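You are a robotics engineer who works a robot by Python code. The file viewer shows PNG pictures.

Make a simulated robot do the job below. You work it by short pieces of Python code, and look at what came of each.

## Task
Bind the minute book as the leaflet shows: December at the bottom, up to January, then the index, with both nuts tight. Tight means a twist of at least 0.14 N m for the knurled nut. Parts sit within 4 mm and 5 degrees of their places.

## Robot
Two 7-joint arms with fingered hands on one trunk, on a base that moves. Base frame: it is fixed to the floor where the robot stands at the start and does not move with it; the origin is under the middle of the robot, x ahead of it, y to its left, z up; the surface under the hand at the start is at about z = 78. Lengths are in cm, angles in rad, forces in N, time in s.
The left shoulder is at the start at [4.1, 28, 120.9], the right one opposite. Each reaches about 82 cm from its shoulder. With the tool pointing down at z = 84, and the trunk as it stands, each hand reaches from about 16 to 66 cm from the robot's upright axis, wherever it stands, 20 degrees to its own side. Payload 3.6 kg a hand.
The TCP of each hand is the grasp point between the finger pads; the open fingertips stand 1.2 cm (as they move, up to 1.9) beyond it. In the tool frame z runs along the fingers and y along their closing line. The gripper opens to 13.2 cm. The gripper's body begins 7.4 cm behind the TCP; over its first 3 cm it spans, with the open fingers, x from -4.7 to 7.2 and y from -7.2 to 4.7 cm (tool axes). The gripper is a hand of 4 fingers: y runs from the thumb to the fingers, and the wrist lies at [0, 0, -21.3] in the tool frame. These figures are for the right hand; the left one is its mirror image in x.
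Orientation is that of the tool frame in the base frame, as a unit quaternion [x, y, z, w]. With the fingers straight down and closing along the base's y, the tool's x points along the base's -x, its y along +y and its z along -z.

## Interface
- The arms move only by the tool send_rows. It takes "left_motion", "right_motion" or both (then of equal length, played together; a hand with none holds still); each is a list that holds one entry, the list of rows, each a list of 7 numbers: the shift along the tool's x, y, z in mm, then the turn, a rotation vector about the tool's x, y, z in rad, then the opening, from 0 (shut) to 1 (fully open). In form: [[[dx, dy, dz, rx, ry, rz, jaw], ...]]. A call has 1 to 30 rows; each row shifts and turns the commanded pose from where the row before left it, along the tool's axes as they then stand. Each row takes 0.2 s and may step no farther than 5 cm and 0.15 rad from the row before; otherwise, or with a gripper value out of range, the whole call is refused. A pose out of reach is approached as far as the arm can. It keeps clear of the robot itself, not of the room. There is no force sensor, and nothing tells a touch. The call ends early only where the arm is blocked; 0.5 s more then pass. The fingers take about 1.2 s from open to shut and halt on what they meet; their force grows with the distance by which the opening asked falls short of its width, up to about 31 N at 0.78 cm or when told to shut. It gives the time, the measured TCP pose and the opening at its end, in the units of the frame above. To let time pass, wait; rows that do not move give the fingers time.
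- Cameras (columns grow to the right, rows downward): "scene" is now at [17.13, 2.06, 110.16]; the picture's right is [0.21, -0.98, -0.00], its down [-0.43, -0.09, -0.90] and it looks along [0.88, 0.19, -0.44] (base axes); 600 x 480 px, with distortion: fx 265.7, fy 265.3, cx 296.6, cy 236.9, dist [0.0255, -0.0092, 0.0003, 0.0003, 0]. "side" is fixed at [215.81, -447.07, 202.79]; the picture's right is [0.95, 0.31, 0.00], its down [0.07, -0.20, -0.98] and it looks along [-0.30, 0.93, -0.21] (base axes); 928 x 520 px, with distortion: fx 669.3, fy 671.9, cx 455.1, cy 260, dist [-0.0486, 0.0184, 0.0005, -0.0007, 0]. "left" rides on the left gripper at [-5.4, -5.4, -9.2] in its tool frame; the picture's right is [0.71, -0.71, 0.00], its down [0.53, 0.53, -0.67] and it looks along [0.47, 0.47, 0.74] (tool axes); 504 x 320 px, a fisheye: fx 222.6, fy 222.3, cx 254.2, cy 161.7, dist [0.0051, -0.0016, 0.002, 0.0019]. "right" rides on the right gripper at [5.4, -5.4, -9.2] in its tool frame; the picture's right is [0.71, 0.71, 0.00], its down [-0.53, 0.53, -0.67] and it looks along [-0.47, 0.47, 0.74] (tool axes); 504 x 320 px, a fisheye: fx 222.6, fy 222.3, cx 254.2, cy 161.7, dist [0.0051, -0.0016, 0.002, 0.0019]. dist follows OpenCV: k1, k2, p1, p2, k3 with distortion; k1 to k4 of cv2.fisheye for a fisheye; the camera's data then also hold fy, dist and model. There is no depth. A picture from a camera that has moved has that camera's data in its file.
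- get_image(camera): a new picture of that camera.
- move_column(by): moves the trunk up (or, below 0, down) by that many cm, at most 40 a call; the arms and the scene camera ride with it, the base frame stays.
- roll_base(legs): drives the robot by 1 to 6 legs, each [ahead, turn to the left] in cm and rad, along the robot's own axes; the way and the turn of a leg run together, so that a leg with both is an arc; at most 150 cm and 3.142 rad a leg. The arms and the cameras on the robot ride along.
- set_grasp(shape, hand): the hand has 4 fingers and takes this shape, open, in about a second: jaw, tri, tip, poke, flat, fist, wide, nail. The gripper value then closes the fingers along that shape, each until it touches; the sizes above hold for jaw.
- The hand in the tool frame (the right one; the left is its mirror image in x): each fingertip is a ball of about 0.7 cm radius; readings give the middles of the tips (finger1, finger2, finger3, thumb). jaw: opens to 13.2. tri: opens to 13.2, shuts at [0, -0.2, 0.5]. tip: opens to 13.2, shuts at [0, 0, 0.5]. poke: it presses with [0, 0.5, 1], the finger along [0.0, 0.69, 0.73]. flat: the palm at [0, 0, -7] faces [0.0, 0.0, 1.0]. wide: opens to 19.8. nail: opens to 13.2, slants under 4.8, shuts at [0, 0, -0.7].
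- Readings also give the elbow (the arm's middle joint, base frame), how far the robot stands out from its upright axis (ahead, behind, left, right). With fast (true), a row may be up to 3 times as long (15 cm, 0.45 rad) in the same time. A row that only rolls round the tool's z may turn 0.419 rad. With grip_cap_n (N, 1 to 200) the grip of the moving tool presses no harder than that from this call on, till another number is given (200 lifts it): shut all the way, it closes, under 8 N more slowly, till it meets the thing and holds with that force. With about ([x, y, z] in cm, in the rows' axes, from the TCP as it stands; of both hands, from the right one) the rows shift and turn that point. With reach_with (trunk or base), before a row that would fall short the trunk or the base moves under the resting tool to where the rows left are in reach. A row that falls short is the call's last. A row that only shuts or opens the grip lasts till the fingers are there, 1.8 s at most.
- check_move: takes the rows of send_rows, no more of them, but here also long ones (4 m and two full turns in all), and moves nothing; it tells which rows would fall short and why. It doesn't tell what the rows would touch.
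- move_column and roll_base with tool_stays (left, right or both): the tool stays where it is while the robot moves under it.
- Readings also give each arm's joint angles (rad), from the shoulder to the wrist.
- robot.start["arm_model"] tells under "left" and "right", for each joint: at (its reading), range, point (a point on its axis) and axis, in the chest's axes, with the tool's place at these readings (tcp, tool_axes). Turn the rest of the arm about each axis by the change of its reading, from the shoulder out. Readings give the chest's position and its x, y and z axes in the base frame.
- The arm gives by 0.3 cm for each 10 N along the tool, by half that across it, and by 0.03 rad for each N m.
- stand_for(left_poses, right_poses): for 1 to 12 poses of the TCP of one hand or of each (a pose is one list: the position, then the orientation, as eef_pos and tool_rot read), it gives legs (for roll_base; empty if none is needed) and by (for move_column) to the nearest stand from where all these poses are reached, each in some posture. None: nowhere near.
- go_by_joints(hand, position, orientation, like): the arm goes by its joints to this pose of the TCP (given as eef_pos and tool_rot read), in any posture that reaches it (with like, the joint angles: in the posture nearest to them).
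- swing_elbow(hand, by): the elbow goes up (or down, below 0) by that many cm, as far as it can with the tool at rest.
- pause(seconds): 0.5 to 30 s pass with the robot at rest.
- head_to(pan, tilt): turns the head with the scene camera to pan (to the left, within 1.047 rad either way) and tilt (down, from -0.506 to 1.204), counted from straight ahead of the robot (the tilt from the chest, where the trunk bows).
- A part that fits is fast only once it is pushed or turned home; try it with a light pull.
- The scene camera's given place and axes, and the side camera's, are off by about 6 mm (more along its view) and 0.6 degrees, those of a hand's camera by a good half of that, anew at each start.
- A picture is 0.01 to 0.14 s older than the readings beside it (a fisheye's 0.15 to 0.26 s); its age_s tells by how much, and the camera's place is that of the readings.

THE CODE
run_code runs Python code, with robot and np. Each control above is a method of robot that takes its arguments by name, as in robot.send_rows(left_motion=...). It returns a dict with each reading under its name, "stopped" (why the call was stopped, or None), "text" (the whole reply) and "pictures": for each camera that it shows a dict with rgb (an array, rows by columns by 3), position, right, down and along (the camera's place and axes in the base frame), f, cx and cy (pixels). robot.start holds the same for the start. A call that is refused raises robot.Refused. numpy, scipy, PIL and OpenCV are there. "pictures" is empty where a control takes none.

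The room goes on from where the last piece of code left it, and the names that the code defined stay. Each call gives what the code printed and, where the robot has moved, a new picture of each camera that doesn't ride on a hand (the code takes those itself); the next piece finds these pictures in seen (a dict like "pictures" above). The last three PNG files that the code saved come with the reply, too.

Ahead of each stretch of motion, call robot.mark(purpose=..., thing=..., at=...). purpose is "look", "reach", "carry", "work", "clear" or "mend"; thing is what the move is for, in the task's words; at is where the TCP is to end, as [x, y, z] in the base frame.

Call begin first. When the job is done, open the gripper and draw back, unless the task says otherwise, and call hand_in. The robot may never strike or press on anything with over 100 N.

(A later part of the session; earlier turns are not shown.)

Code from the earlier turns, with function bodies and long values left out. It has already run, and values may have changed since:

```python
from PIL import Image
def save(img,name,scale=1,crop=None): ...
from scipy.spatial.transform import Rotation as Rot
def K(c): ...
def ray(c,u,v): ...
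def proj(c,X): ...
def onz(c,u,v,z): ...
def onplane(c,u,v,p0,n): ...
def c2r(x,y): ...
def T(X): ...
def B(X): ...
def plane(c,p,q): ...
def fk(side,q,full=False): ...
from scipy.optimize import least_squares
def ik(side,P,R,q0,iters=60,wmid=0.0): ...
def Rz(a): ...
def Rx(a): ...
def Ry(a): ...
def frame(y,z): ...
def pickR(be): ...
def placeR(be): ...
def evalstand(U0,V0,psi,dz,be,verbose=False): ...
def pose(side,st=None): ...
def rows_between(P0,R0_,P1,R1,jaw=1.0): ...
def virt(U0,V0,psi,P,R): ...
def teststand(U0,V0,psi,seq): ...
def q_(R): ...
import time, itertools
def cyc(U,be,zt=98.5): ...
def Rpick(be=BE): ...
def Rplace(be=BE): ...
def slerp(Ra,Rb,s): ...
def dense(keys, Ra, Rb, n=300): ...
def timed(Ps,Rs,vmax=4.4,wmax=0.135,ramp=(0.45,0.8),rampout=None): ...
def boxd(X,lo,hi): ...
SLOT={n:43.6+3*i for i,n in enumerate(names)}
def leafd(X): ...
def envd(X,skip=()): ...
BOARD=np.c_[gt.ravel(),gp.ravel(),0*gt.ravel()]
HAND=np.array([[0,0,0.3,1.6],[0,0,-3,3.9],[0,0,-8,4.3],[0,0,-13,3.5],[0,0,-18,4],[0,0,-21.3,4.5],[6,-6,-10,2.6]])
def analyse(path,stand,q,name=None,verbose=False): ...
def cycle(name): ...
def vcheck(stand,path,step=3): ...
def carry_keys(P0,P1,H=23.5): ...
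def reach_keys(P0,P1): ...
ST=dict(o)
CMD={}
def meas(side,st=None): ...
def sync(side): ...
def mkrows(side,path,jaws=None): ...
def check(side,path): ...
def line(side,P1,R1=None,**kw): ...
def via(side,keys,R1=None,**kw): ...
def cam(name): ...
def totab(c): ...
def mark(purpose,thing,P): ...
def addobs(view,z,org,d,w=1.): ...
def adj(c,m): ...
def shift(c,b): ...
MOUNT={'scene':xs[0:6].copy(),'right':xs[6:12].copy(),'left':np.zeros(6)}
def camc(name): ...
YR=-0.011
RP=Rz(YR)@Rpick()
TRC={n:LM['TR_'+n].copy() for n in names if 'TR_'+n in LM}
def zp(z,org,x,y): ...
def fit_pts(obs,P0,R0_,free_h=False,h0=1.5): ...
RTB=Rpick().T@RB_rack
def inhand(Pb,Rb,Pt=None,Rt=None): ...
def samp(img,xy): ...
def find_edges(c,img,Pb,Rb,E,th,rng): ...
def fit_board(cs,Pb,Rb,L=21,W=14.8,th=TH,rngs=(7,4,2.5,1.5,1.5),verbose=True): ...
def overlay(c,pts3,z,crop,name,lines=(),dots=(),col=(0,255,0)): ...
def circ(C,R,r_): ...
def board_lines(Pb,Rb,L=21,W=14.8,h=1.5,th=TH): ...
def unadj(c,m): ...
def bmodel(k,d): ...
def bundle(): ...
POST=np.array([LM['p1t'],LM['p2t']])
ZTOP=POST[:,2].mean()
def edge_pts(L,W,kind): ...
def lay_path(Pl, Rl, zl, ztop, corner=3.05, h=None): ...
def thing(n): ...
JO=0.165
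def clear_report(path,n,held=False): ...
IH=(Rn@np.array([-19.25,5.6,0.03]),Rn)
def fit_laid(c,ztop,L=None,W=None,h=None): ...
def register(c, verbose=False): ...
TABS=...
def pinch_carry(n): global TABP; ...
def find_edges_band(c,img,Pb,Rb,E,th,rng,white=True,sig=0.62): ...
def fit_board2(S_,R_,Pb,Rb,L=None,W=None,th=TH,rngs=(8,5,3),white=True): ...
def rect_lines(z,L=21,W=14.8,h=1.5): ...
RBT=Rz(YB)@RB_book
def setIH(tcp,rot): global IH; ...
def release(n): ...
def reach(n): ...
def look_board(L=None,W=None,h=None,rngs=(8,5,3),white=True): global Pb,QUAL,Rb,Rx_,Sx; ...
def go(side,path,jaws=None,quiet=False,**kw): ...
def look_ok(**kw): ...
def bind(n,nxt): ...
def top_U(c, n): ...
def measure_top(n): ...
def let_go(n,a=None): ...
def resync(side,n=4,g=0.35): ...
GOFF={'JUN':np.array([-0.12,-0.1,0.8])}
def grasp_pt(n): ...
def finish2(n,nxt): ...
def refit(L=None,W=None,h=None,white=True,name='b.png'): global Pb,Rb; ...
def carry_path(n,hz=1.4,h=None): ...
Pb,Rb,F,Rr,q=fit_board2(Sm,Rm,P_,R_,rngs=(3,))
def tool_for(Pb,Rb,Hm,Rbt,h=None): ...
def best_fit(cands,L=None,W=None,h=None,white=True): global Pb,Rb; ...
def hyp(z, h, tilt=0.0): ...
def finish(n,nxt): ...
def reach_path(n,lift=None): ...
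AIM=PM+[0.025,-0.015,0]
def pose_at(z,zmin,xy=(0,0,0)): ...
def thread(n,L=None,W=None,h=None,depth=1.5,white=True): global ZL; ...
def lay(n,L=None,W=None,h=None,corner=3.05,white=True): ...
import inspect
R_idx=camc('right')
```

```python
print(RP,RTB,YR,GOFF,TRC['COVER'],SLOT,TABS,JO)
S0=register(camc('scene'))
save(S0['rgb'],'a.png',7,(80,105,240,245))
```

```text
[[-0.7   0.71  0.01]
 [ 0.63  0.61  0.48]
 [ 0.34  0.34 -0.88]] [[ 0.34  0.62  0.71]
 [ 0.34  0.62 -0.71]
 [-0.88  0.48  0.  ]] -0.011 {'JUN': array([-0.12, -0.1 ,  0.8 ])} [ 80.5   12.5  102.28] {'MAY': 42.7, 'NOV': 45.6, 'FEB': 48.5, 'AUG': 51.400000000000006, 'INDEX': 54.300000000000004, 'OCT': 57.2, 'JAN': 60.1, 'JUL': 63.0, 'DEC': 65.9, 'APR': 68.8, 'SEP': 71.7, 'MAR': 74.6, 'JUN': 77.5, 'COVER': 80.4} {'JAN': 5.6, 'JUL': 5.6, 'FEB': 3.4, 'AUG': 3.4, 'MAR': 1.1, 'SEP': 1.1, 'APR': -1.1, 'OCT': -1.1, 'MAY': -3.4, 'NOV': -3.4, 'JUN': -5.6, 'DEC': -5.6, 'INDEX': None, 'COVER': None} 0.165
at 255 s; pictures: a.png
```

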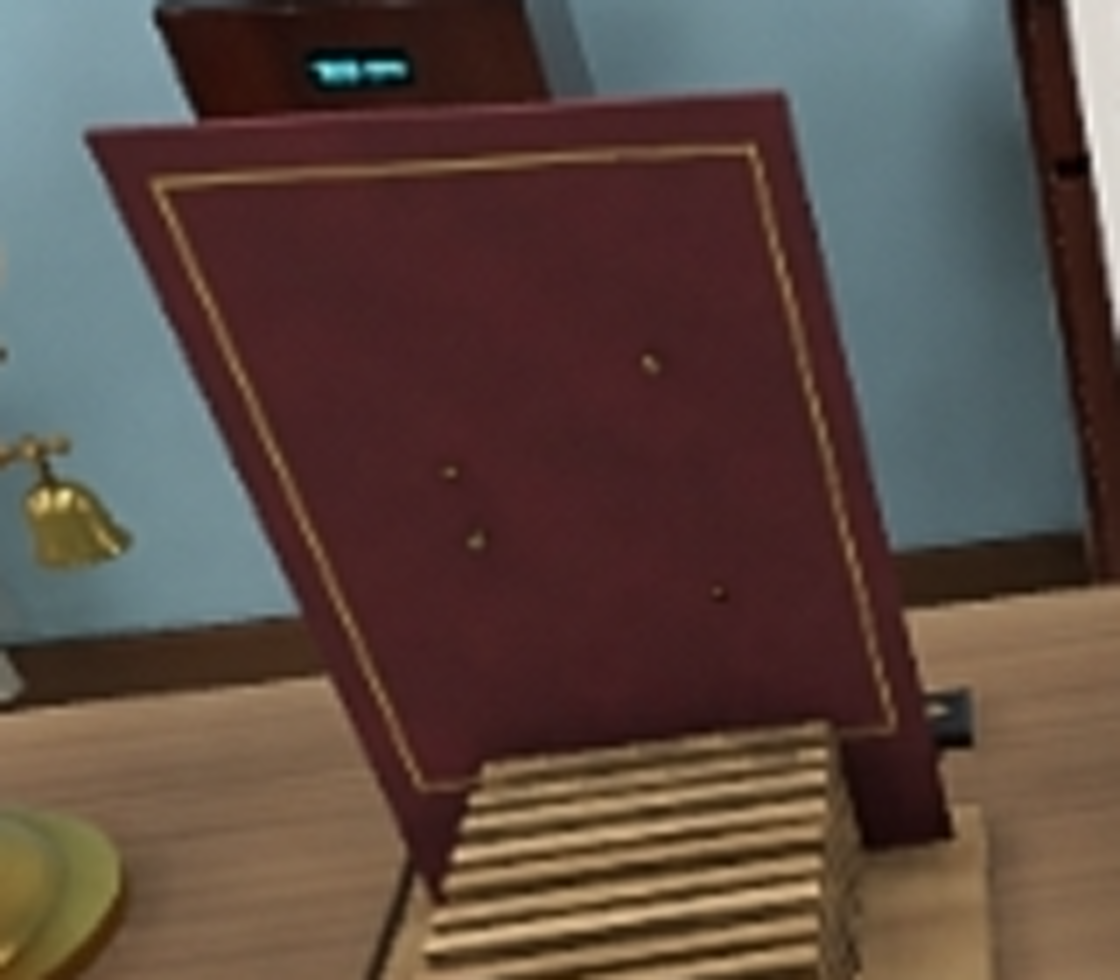

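```python
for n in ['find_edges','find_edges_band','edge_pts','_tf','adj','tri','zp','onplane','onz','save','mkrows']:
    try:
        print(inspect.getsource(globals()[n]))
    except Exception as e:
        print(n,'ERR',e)
px=lambda x,y:(80+(x+.5)/7-.5,105+(y+.5)/7-.5)
for nm,p in dict(TL=(85,135),TR=(785,96),BR=(952,838),p1=(650,362),p2=(717,591),p3=(450,471),p4=(476,540),fTL=(153,186),fTR=(754,150),fBR=(894,726),fBL=(422,788)).items():
    o,d=S0['position'],ray(S0,px(*p))
    d=np.ravel(d)
    print(nm,[ (o+d*(u-o[0])/d[0]).round(2).tolist() for u in (80.2,)])
```

```text
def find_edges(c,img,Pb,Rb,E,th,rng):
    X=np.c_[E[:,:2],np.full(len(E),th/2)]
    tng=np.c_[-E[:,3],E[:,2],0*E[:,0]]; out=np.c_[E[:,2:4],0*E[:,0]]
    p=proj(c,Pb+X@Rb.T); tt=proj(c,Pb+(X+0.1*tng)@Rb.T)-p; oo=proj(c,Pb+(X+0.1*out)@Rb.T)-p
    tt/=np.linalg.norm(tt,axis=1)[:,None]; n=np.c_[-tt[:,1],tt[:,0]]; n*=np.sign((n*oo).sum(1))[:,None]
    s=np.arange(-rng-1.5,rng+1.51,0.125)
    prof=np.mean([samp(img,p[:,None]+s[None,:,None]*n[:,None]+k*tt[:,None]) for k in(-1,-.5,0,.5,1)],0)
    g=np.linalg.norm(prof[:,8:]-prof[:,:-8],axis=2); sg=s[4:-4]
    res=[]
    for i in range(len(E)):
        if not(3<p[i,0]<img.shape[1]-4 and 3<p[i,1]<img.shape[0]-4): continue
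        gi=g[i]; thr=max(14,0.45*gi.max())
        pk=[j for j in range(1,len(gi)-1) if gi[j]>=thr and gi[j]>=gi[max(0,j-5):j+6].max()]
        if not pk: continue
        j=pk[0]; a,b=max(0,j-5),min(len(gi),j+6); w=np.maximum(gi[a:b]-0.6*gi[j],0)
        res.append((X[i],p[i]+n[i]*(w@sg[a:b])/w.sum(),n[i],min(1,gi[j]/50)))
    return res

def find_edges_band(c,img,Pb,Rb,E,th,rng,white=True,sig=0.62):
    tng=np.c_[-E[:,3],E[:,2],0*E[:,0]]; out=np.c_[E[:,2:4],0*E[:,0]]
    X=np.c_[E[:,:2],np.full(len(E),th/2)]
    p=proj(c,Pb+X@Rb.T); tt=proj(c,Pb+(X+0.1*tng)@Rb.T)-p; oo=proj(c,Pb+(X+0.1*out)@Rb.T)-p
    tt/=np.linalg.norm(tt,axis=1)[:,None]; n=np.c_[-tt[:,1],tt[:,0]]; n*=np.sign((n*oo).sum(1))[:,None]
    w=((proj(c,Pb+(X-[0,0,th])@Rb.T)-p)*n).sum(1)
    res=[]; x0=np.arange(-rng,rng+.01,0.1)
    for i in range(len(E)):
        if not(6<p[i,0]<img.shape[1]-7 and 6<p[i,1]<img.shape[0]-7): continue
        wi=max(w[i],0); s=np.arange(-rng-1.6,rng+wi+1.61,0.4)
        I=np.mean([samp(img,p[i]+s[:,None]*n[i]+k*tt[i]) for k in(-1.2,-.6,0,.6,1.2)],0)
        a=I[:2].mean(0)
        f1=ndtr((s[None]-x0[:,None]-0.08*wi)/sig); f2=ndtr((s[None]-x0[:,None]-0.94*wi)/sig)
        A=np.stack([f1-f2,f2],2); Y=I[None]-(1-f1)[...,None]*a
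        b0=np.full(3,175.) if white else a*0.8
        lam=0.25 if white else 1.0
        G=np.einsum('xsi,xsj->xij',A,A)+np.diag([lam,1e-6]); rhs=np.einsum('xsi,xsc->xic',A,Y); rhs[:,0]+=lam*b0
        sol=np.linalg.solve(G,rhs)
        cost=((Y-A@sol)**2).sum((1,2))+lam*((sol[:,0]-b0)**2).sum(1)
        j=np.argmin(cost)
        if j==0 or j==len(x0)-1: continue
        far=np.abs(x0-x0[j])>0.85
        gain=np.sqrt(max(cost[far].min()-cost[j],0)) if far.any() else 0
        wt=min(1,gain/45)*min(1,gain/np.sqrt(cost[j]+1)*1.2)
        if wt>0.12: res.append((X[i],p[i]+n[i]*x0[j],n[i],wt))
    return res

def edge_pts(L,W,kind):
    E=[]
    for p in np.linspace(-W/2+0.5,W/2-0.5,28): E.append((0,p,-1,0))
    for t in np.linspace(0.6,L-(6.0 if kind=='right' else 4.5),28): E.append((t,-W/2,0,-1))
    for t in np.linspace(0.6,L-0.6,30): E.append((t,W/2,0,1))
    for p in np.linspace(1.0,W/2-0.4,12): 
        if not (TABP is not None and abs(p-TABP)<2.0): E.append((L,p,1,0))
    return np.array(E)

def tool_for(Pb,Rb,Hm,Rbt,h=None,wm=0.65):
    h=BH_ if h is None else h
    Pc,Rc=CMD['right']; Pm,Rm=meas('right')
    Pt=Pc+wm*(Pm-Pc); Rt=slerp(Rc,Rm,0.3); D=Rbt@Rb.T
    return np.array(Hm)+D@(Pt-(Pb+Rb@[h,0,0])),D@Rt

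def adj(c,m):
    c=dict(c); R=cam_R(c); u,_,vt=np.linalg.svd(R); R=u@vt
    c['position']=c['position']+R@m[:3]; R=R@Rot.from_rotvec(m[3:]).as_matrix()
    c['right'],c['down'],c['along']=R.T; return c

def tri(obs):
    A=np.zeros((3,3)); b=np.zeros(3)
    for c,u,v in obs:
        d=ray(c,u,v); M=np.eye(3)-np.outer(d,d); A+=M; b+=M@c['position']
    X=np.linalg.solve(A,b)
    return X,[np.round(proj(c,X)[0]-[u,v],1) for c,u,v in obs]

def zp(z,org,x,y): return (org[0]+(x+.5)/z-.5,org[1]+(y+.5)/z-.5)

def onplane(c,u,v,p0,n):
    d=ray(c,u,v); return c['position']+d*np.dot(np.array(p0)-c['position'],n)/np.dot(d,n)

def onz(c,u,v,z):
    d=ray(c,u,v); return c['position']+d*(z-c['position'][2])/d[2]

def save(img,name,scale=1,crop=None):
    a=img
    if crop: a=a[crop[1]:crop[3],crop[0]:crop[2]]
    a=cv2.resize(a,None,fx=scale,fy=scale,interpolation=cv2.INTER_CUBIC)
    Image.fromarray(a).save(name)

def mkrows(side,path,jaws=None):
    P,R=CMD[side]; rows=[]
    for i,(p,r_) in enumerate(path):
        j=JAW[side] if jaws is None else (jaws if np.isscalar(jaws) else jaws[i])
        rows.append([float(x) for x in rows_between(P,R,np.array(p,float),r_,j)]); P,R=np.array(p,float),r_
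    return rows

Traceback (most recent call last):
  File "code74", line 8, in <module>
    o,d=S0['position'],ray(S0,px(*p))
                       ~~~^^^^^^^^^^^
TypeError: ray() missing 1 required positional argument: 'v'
at 255 s; pictures: none, as the robot has not moved
```

```python
PX=dict(TL=(85,135),TR=(785,96),BR=(952,838),p1=(650,362),p2=(717,591),p3=(450,471),p4=(476,540),fTL=(153,186),fTR=(754,150),fBR=(894,726),fBL=(422,788))
for nm,p in PX.items():
    print(nm,onplane(S0,*zp(7,(80,105),*p),[80.2,20,90],Rz(YR)@[1,0,0]).round(2))
save(R_idx['rgb'],'a.png',5,(190,170,330,290))
print(MOUNT, BOARD.shape, BOARD.min(0),BOARD.max(0),HAND)
```

```text
TL [ 80.29  28.13 102.32]
TR [ 80.12  12.41 102.3 ]
BR [80.12 12.53 79.14]
p1 [80.17 17.41 95.83]
p2 [80.17 17.44 88.93]
p3 [80.24 23.19 93.32]
p4 [80.24 23.2  91.27]
fTL [ 80.28  27.21 101.09]
fTR [ 80.13  13.46 101.06]
fBR [80.13 13.49 83.66]
fBL [80.28 27.13 83.6 ]
{'scene': array([ 0.03,  0.03, -0.4 , -0.  ,  0.  , -0.  ]), 'right': array([ 0.1 ,  0.08,  0.11, -0.  ,  0.  ,  0.  ]), 'left': array([0., 0., 0., 0., 0., 0.])} (108, 3) [ 0.  -7.4  0. ] [21.   7.4  0. ] [[  0.    0.    0.3   1.6]
 [  0.    0.   -3.    3.9]
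 [  0.    0.   -8.    4.3]
 [  0.    0.  -13.    3.5]
 [  0.    0.  -18.    4. ]
 [  0.    0.  -21.3   4.5]
 [  6.   -6.  -10.    2.6]]
at 255 s; pictures: a.png
```

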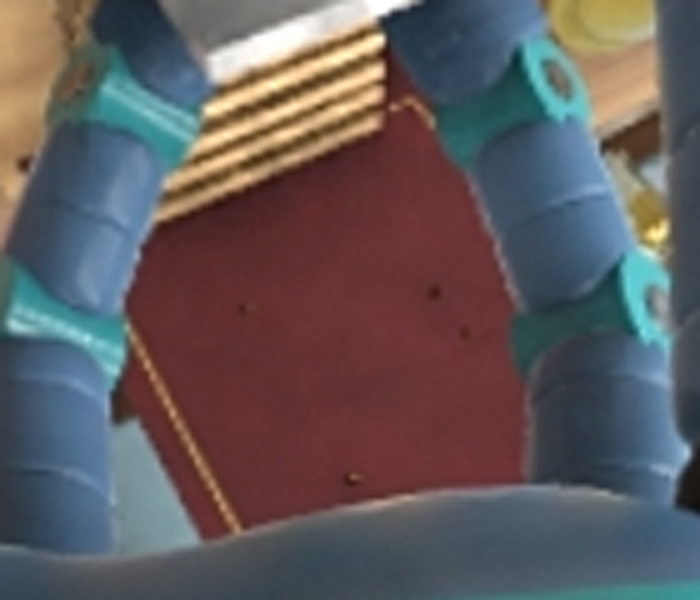

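```python
CL,CW,CH=23.2,15.7,1.87
resync('right')
def envd(X,skip=()):
    out={'table':boxd(X,[36.8,-120,70],[100,120,78]),'leaf':leafd(X),'posts':boxd(X,[45.5,-2.3,78],[54.5,-1.4,87.0]),'lamp':boxd(X,[70,33,78],[95,58,113]),
         'div':boxd(X,[41,14.5,78],[82.5,27,84.3]),'stack':boxd(X,[42.3,-22.5,78],[57.8,0,84.6])}
    if 'COVER' not in skip: out['cover']=boxd(X,[79.9,12.4,78],[80.9,28.2,102.3])
    return out
BOARD=np.array([[t,p,0] for t in np.linspace(0,CL,13) for p in np.linspace(-CW/2,CW/2,9)])
TRC['COVER']=np.array([80.3,12.45,102.3])
setIH([CL-1.5,-CW/2+1.85,0],[-0.3,2.2,4.3])
Pg=grasp_pt('COVER'); print(Pg)
pa=reach_path('COVER'); print(len(pa),check('right',pa[1::2]+[pa[-1]]),clear_report(pa[:-4],'COVER'))
def cover_path(P0,R0,hz=1.5):
    R1=RBT@IH[1].T; P1=np.array([AIM[0],AIM[1],ZTOP+hz])-R1@(IH[0]+IH[1]@[CH,0,0])
    keys=[(P0,0),(P0+[0,0,3],0),(P0+[-0.2,0,6.5],0),(P0+[-4,-0.3,10.5],0.02),(P0+[-14,-2.5,12.5],0.15),([56,3,113],0.42),([50,-8,108],0.70),([45.5,P1[1]+3,P1[2]+9],0.93),(P1+[0,0,3],1),(P1,1)]
    return timed(*dense([(np.array(p,float),s) for p,s in keys],R0,R1),ramp=(0.3,0.7),rampout=(0.3,0.65))
pc=cover_path(Pg,RP); print(len(pc))
for i,(P,R) in enumerate(pc): print(i,P.round(1),clear_report([(P,R)],'COVER',True))
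print(check('right',pa[3::4]+[pa[-1]]+pc[1::2]+[pc[-1]]))
```

```text
[ 80.32  14.3  100.75]
24 every row is in reach {'h_leaf': 2.4, 'h_stack': 1.9}
24
0 [ 80.3  14.3 102. ] {'h_leaf': 2.4, 'b_table': 1.4, 'b_div': -2.7}
1 [ 80.3  14.3 105. ] {'b_div': -1.8}
2 [ 79.2  14.2 109. ] {'b_div': 2.1}
3 [ 75.8  13.9 111.5] {}
4 [ 71.9  13.3 112.5] {}
5 [ 68.4  12.5 113.1] {}
6 [ 65.3  11.3 113.2] {}
7 [ 62.6   9.7 113.2] {}
8 [ 60.3   7.8 113.2] {}
9 [ 58.3   5.7 113.1] {}
10 [ 56.5   3.6 113. ] {}
11 [ 54.9   1.5 112.8] {}
12 [ 53.5  -0.8 112. ] {}
13 [ 52.3  -3.1 110.9] {}
14 [ 51.2  -5.4 109.6] {}
15 [ 50.1  -7.8 108.1] {}
16 [ 49.  -10.3 106.3] {}
17 [ 47.9 -12.8 104.2] {}
18 [ 46.9 -15.3 101.7] {}
19 [ 46.  -17.6  98.8] {}
20 [ 44.9 -19.7  95.9] {}
21 [ 44.  -21.5  92.5] {}
22 [ 43.9 -21.6  89.7] {'h_stack': 1.5, 'b_posts': 2.7}
23 [ 43.9 -21.6  88.4] {'h_stack': 0.3, 'b_posts': 1.4}
every row is in reach
at 255 s; pictures: scene, side
```

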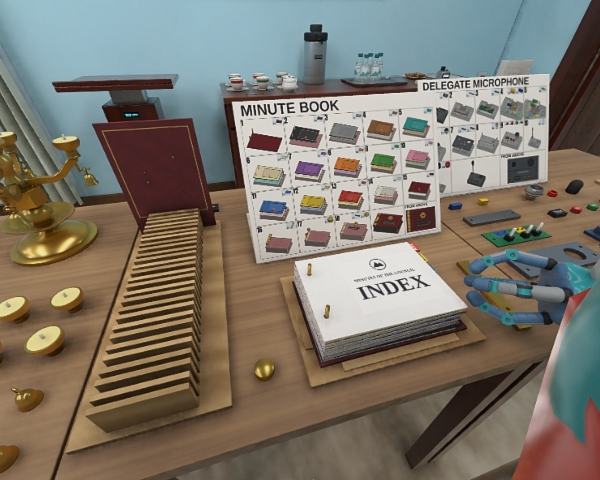

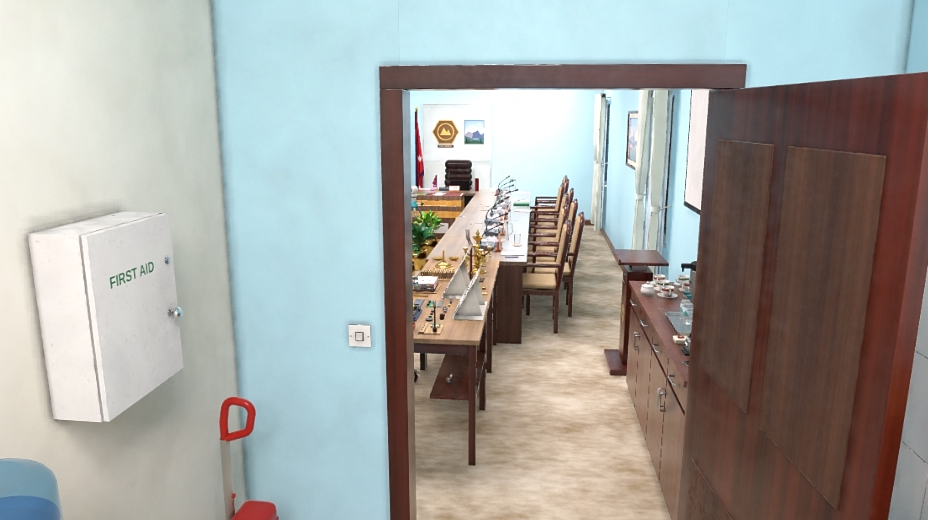

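```python
GOFF['COVER']=np.array([0,1.2,0])
setIH([CL-1.5,-CW/2+3.05,0],[-0.3,2.2,4.3])
Pg=grasp_pt('COVER'); P0=CMD['right'][0]
keys=[(P0+[1.0,-0.3,7],0.06),([55,-9,104],0.45),([70,6,111],0.85),([78,13,110],0.98),(Pg+[0,-0.3,5.5],1),(Pg+[0,0,4],1)]
pa=via('right',keys,RP,rampout=(0.4,0.7))
print(len(pa),check('right',pa[1::2]+[pa[-1]]),clear_report(pa,'X'))
mark('reach',thing('COVER'),Pg)
go('right',pa,jaws=list(np.r_[np.full(4,JO),np.linspace(JO,0.27,len(pa)-4)]))
time.sleep(0.3); Rg=camc('right'); Sg=register(camc('scene'))
def cover_ln(U): 
    return [np.linspace([U,12.45,102.3],[U+.17,28.15,102.3],12),np.linspace([U,12.45,102.3],[U,12.5,79.1],12)]
overlay(Rg,[],2.5,(30,0,474,320),'c.png',cover_ln(80.1)+cover_ln(80.6))
```

```text
21 every row is in reach {'h_stack': 2.0, 'h_cover': 1.2}
t 260.1 rows 21 TCP [ 80.5   15.58 104.75] err [0.18 0.08 0.  ] [-3.  5. -1.] w 3.55 q [ 1.17  0.51 -0.45  0.76  1.2  -1.46 -0.08] elbow [ 57. -11. 120.] stopped None
at 260 s; pictures: scene, side, c.png
```

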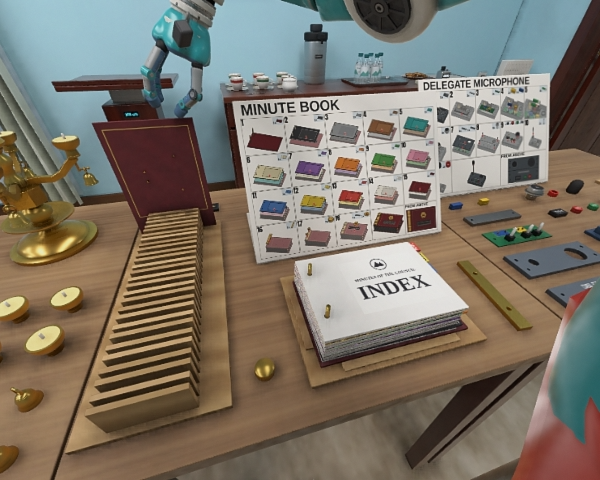

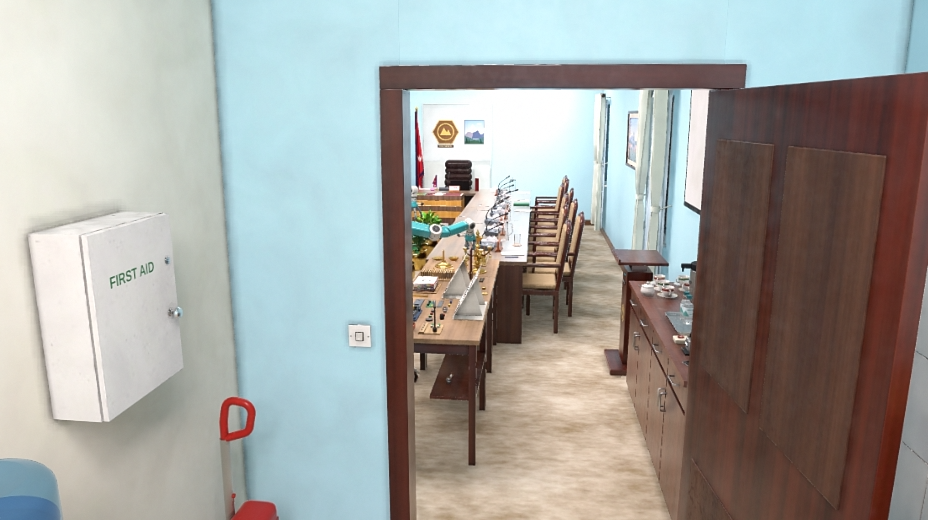

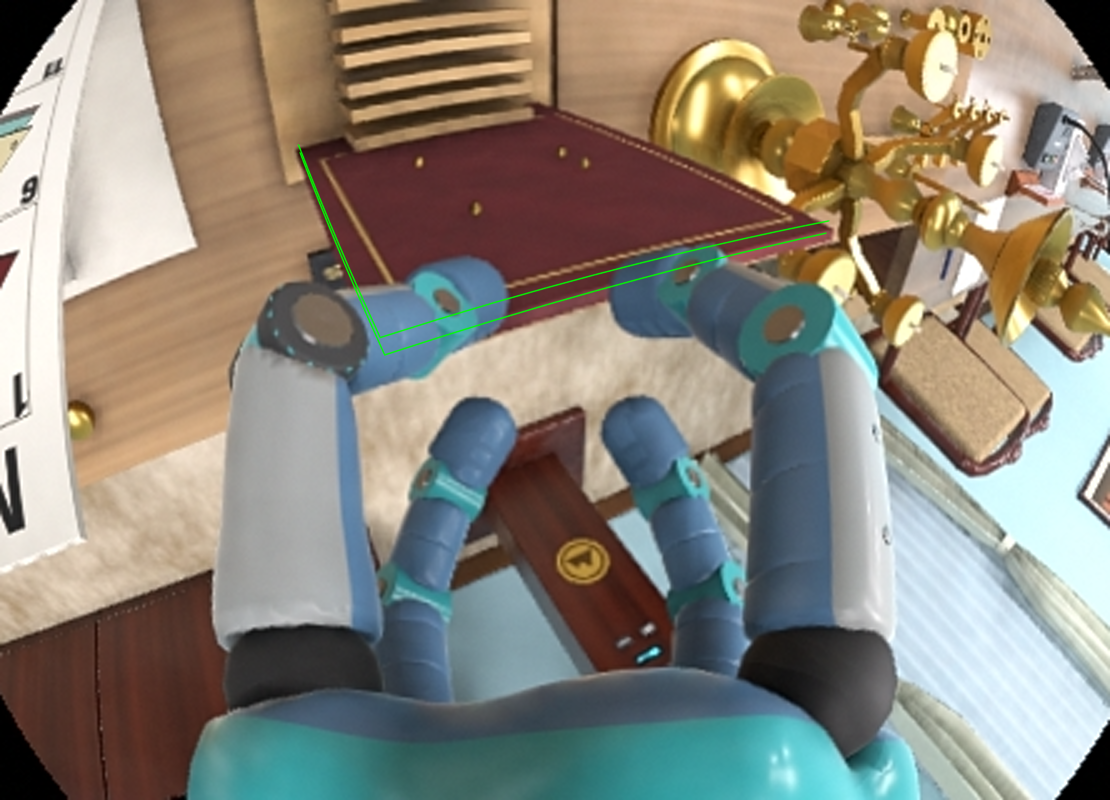

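```python
R_cov=Rg
a=overlay(Rg,[],8,(220,75,370,145),None,[np.linspace([U,12.45,102.3],[U+.17,28.15,102.3],12) for U in(80.1,81.1)])
b=overlay(Rg,[],8,(40,85,190,200),None)
Image.fromarray(np.vstack([a,b])).save('c.png')
f=lambda x,y:zp(2.5,(30,0),x,y)
print('nut2',onz(Rg,*f(79,420),79.0),'plate',onz(Rg,*f(308,254),78.6),onz(Rg,*f(313,282),78.6),'edge',onz(Rg,*f(90,484),78.15),onz(Rg,*f(222,434),78.15),onz(Rg,*f(740,280),78.15),'leaf base',onz(Rg,*f(197,245),78.3),'rack',onz(Rg,*f(288,184),78.5))
```

```text
nut2 [92.62 -8.41 79.  ] plate [87.42 11.54 78.6 ] [89.47 11.36 78.6 ] edge [ 98.74 -11.56  78.15] [99.03  0.88 78.15] [101.05  51.5   78.15] leaf base [84.46  4.81 78.3 ] rack [82.51 11.4  78.5 ]
at 260 s; pictures: c.png
```

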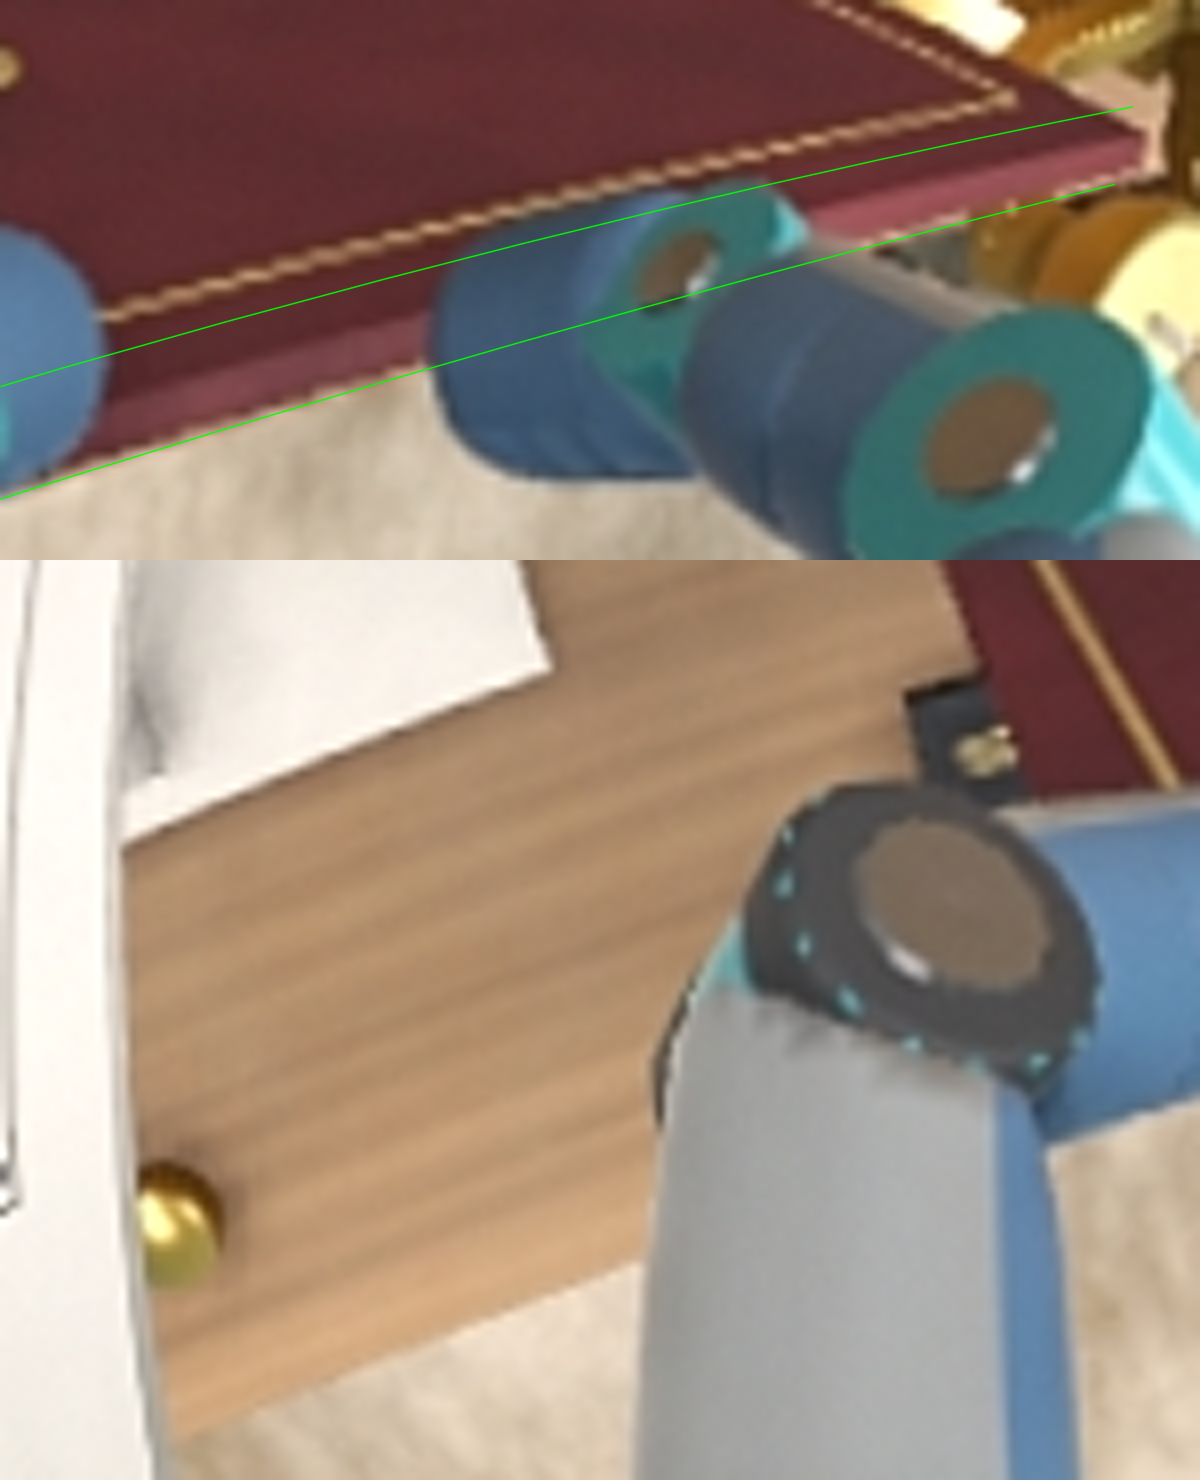

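```python
TRC['COVER']=np.array([80.72,12.45,102.22]); Pg=grasp_pt('COVER')
go('right',[(Pg+[0,0,3.0],RP),(Pg+[0,0,1.7],RP),(Pg+[0,0,0.6],RP),(Pg,RP)])
time.sleep(0.3); Rg=camc('right'); save(Rg['rgb'],'c.png',2.5,(30,0,474,300))
```

```text
t 261.4 rows 4 TCP [ 80.88  15.54 100.55] err [ 0.14  0.04 -0.12] [-3.  5. -1.] w 3.55 q [ 1.14  0.47 -0.46  0.65  1.19 -1.38 -0.17] elbow [ 56. -10. 119.] stopped None
at 261 s; pictures: scene, side, c.png
```

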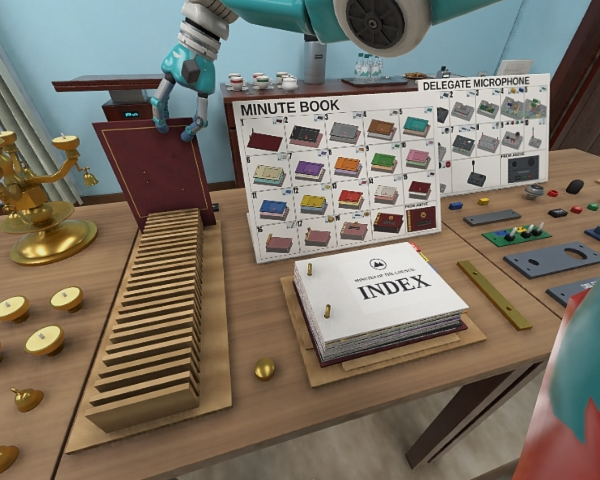

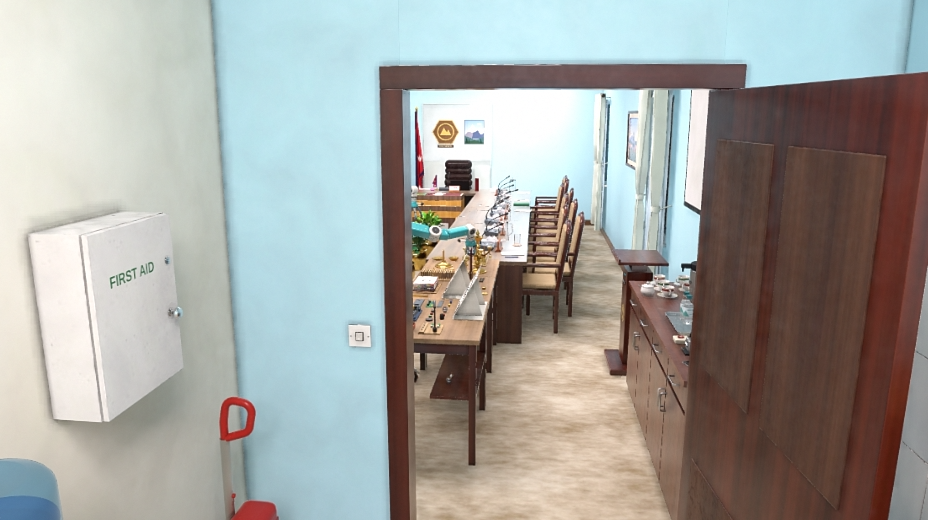

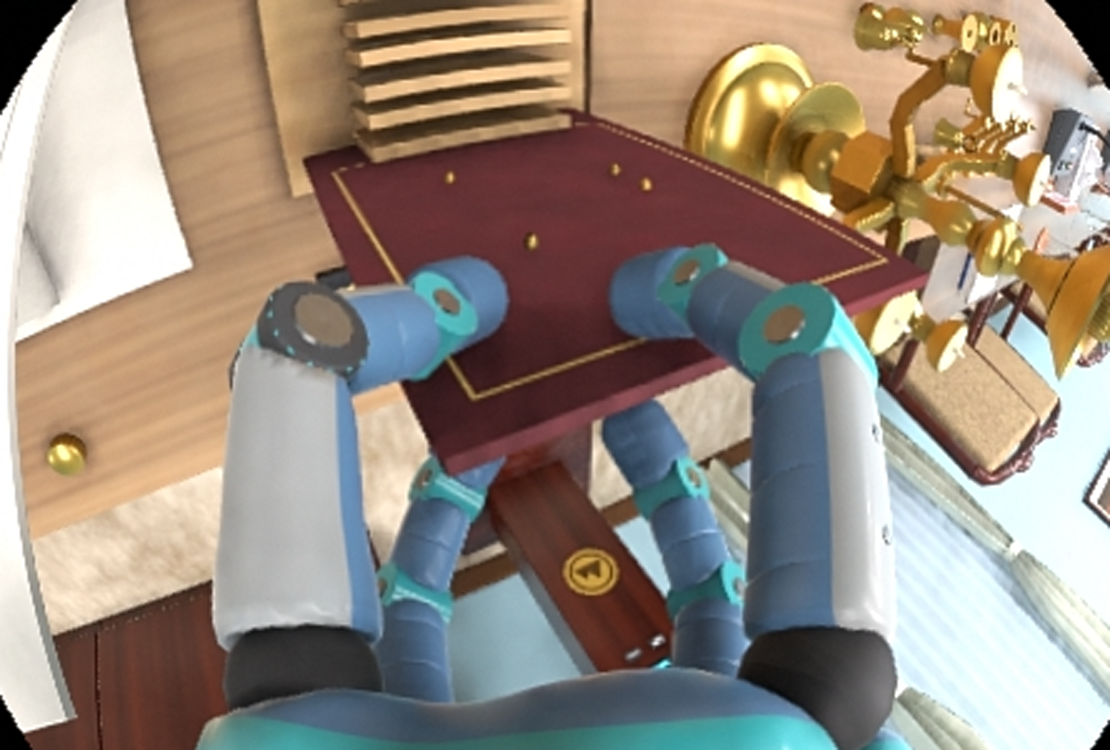

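```python
R_cov2=Rg
TABP=None
def cover_path(P0,R0,hz=1.6):
    R1=RBT@IH[1].T; P1=np.array([AIM[0],AIM[1],ZTOP+hz])-R1@(IH[0]+IH[1]@[CH,0,0])
    keys=[(P0,0),(P0+[0,0,3],0),(P0+[-0.1,0,7],0),(P0+[-3.5,-0.3,11],0.02),(P0+[-14,-3,13],0.15),([56,3.5,113],0.42),([50.5,-8,108],0.70),([46.3,P1[1]+3,P1[2]+9],0.93),(P1+[0,0,3],1),(P1,1)]
    return timed(*dense([(np.array(p,float),s) for p,s in keys],R0,R1),vmax=4.2,ramp=(0.3,0.6,0.8),rampout=(0.3,0.65))
pc=cover_path(*CMD['right']); msg=check('right',pc[1::2]+[pc[-1]]); print(len(pc),msg,clear_report(pc[3:],'COVER',True))
assert msg.startswith('every row')
go('right',[CMD['right']],jaws=0.0,quiet=True); print('width',ST['right_width'])
mark('carry',thing('COVER'),[45.2,-21.6,87.7])
go('right',pc)
CK=dict(L=CL,W=CW,h=CH,white=False)
print(look_ok(**CK))
```

```text
25 every row is in reach {'h_stack': 0.4, 'b_posts': 1.5}
width 0.78
t 268.8 rows 25 TCP [ 45.18 -21.53  88.56] err [0.07 0.07 0.06] [-1.  7.  4.] w 0.79 q [-0.63  0.02  0.69  1.7   2.02 -1.45  0.48] elbow [ 10. -26. 100.] stopped None
edge pts [58, 73] inliers 0.98 0.79 hand cam slack [ 0.02 -0.07  0.01] [ 0.27  0.36 -1.07] bias [-0.05  0.04]
TCP in board [21.76 -4.92  0.04] board rot vs nominal (about t,p,n) deg [-0.94  1.53  4.89]
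holes-posts [[-0.06, 0.07, 1.32], [-0.04, 0.12, 1.24]]
False
at 269 s; pictures: scene, side, a.png
```

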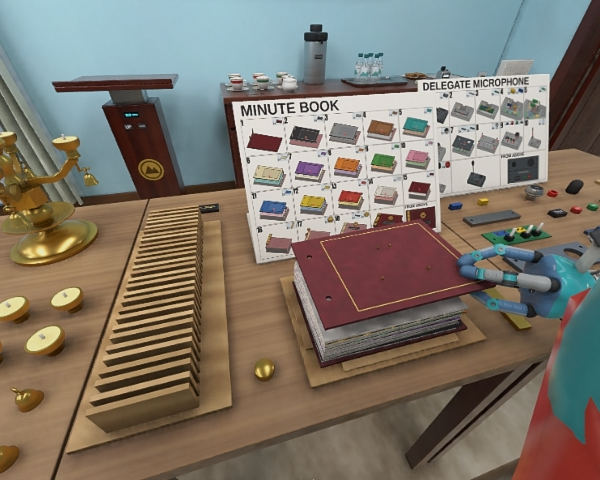

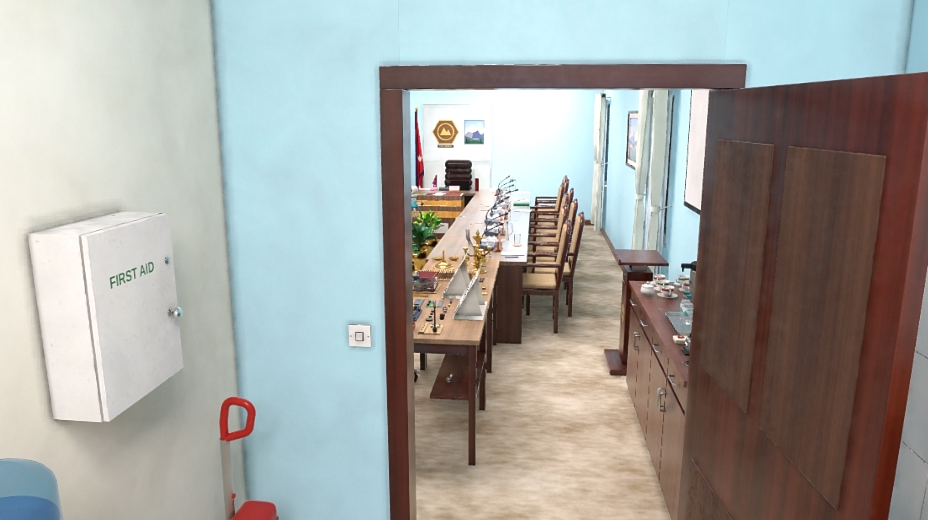

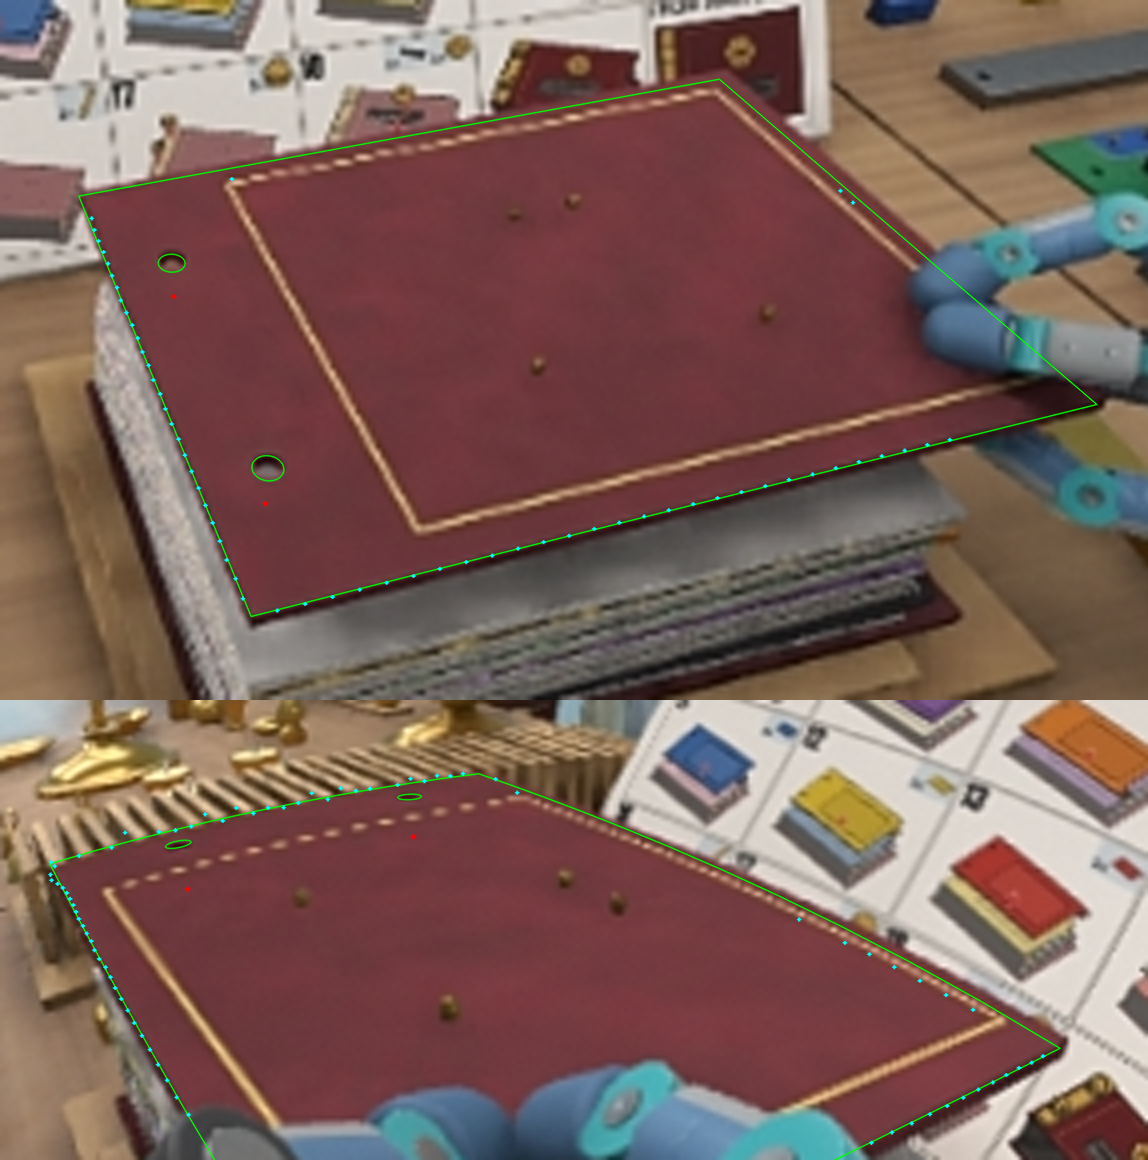

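```python
CP=dict(L=23.3,W=15.9,t0=4.5,t1=22.05,pf=6.9)
def ridge(c,img,Pb,Rb,X,tng,rng):
    p=proj(c,Pb+X@Rb.T); tt=proj(c,Pb+(X+0.1*tng)@Rb.T)-p; tt/=np.linalg.norm(tt,axis=1)[:,None]; n=np.c_[-tt[:,1],tt[:,0]]
    s=np.arange(-rng-1,rng+1.01,0.125); out=[]
    prof=np.mean([samp(img,p[:,None]+s[None,:,None]*n[:,None]+k*tt[:,None]) for k in np.linspace(-2.5,2.5,11)],0)[...,1]
    for i in range(len(X)):
        g=prof[i]; j=8+np.argmax(g[8:-8]); a,b=max(0,j-14),min(len(g),j+15); base=max(g[a],g[b-1])
        if g[j]-base<22 or j in(8,len(g)-9): continue
        w=np.maximum(g[a:b]-base-0.3*(g[j]-base),0); out.append((i,p[i]+n[i]*(w@s[a:b])/w.sum(),n[i]))
    return out
def step(c,img,Pb,Rb,X,tng,out,rng):
    p=proj(c,Pb+X@Rb.T); tt=proj(c,Pb+(X+0.1*tng)@Rb.T)-p; oo=proj(c,Pb+(X+0.1*out)@Rb.T)-p
    tt/=np.linalg.norm(tt,axis=1)[:,None]; n=np.c_[-tt[:,1],tt[:,0]]; n*=np.sign((n*oo).sum(1))[:,None]
    s=np.arange(-rng-0.5,rng+0.51,0.125); res=[]
    prof=np.mean([samp(img,p[:,None]+s[None,:,None]*n[:,None]+k*tt[:,None]) for k in(-1,-.5,0,.5,1)],0)
    g=(prof[:,8:]-prof[:,:-8]).mean(2); sg=s[4:-4]
    for i in range(len(X)):
        j=np.argmax(g[i])
        if g[i,j]<30 or j in(0,len(sg)-1): continue
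        a,b=max(0,j-5),min(len(sg),j+6); w=np.maximum(g[i,a:b]-0.6*g[i,j],0); res.append((i,p[i]+n[i]*(w@sg[a:b])/w.sum(),n[i]))
    return res
def cov_model(q,kind,th=0.4):
    L,W,t0,t1,pf=q; z=th/2; a=np.linspace(0.04,0.96,20); o=np.ones(20)
    seg=lambda A,B_:np.array(A)[None]+a[:,None]*(np.array(B_)-np.array(A))[None]
    ex,ey=np.array([1.,0,0]),np.array([0,1.,0])
    M=[('r',seg([t0,-pf,z],[t0,pf,z]),ey,None),('r',seg([t0,pf,z],[t1,pf,z]),ex,None),('r',seg([t0,-pf,z],[t1-5,-pf,z]),ex,None),('r',seg([t1,0.5,z],[t1,pf,z]),ey,None),
       ('s',seg([0,W/2,z],[L,W/2,z]),ex,ey)]
    if kind=='scene': M+=[('s',seg([0,-W/2,-z],[0,W/2,-z]),ey,-ex),('s',seg([0,-W/2,-z],[L-4,-W/2,-z]),ex,-ey),('s',seg([L,0.5,z],[L,W/2,z]),ey,ex)]
    else: M+=[('s',seg([0,-W/2,z],[0,W/2,z]),ey,-ex),('s',seg([2,-W/2,z],[L-6,-W/2,z]),ex,-ey),('s',seg([L,0.5,-z],[L,W/2,-z]),ey,ex)]
    return M
def fit_cover(cams,Pb,Rb,q,free=True,rngs=(3,2,1.5,1.5),tcp=True):
    m=np.zeros(6); q=np.array(q,float); Pt,Rt=CMD['right']
    for rng in rngs:
        D=[]
        for ci,(c,kind) in enumerate(cams):
            cc=adj(c,m) if kind!='scene' else c; img=c['rgb'].astype(float)
            for k,(ty,X,tg,ou) in enumerate(cov_model(q,kind)):
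                f=ridge(cc,img,Pb,Rb,X,tg,rng) if ty=='r' else step(cc,img,Pb,Rb,X,tg,ou,min(rng,2))
                if f: D.append((ci,k,np.array([x[0] for x in f]),np.array([x[1] for x in f]),np.array([x[2] for x in f])))
        def res(x):
            R=Rb@Rot.from_rotvec(x[3:6]).as_matrix(); P=Pb+x[:3]; qq=q+x[12:]
            Ms=[cov_model(qq,kind) for c,kind in cams]; cs=[adj(c,x[6:12]) if kind!='scene' else c for c,kind in cams]
            e=np.concatenate([((proj(cs[ci],P+Ms[ci][k][1][ix]@R.T)-pp)*nn).sum(1) for ci,k,ix,pp,nn in D])
            e=np.sign(e)*0.4*np.sqrt(np.log1p((e/0.4)**2))
            return np.r_[e,x[:3]*.3,x[3:6]*3,x[6:9]/0.07*0.7,x[9:12]/0.003*0.7,x[12:]*(0.5 if free else 100),((R.T@(Pt-P))[2]+0.05)/0.12*0.7*tcp]
        s=least_squares(res,np.r_[np.zeros(6),m,np.zeros(5)]); Pb=Pb+s.x[:3]; Rb=Rb@Rot.from_rotvec(s.x[3:6]).as_matrix(); m=s.x[6:12]; q=q+s.x[12:]
    nE=sum(len(d[2]) for d in D); inl=np.mean(np.abs(s.fun[:nE])<0.35)
    print('pts',nE,'inl %.2f'%inl,'q',q.round(2),'slack',m[:3].round(2),(m[3:]*1000).round(1))
    return Pb,Rb,q,m,D,nE*inl
Sx=register(camc('scene')); Rr=camc('right')
Pc,Rc,qc,mc,D,sc=fit_cover([(Sx,'scene'),(Rr,'right')],Pb+[0.1,0,0.05],Rb,list(CP.values()),rngs=(4,3,2,1.5,1.5))
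inhand(Pc,Rc,*CMD['right'])
Rr2=adj(Rr,mc)
def cov_lines(P,R,q,h=CH): return board_lines(P,R,q[0],q[1],h)
a=overlay(Sx,POST,5,(275,205,505,345),None,cov_lines(Pc,Rc,qc),np.concatenate([d[3] for d in D if d[0]==0]))
b=overlay(Rr2,POST,4,(125,25,412,140),None,cov_lines(Pc,Rc,qc),np.concatenate([d[3] for d in D if d[0]==1]))
Image.fromarray(np.vstack([a[:,:1148],b[:,:1148]])).save('a.png')
print('holes-posts',[ (Pc+Rc@[CH,s,0]-p).round(2).tolist() for s,p in zip((-4,4),POST)])
save(Sx['rgb'],'b.png',14,(295,245,365,312))
```

```text
pts 257 inl 0.91 q [23.49 15.92  4.65 22.24  6.81] slack [ 0.06 -0.03 -0.02] [1.6 2.1 0.3]
TCP in board [21.78 -4.95 -0.17] board rot vs nominal (about t,p,n) deg [-0.29  0.98  4.73]
holes-posts [[0.02, 0.09, 1.34], [0.04, 0.12, 1.35]]
at 269 s; pictures: a.png, b.png
```

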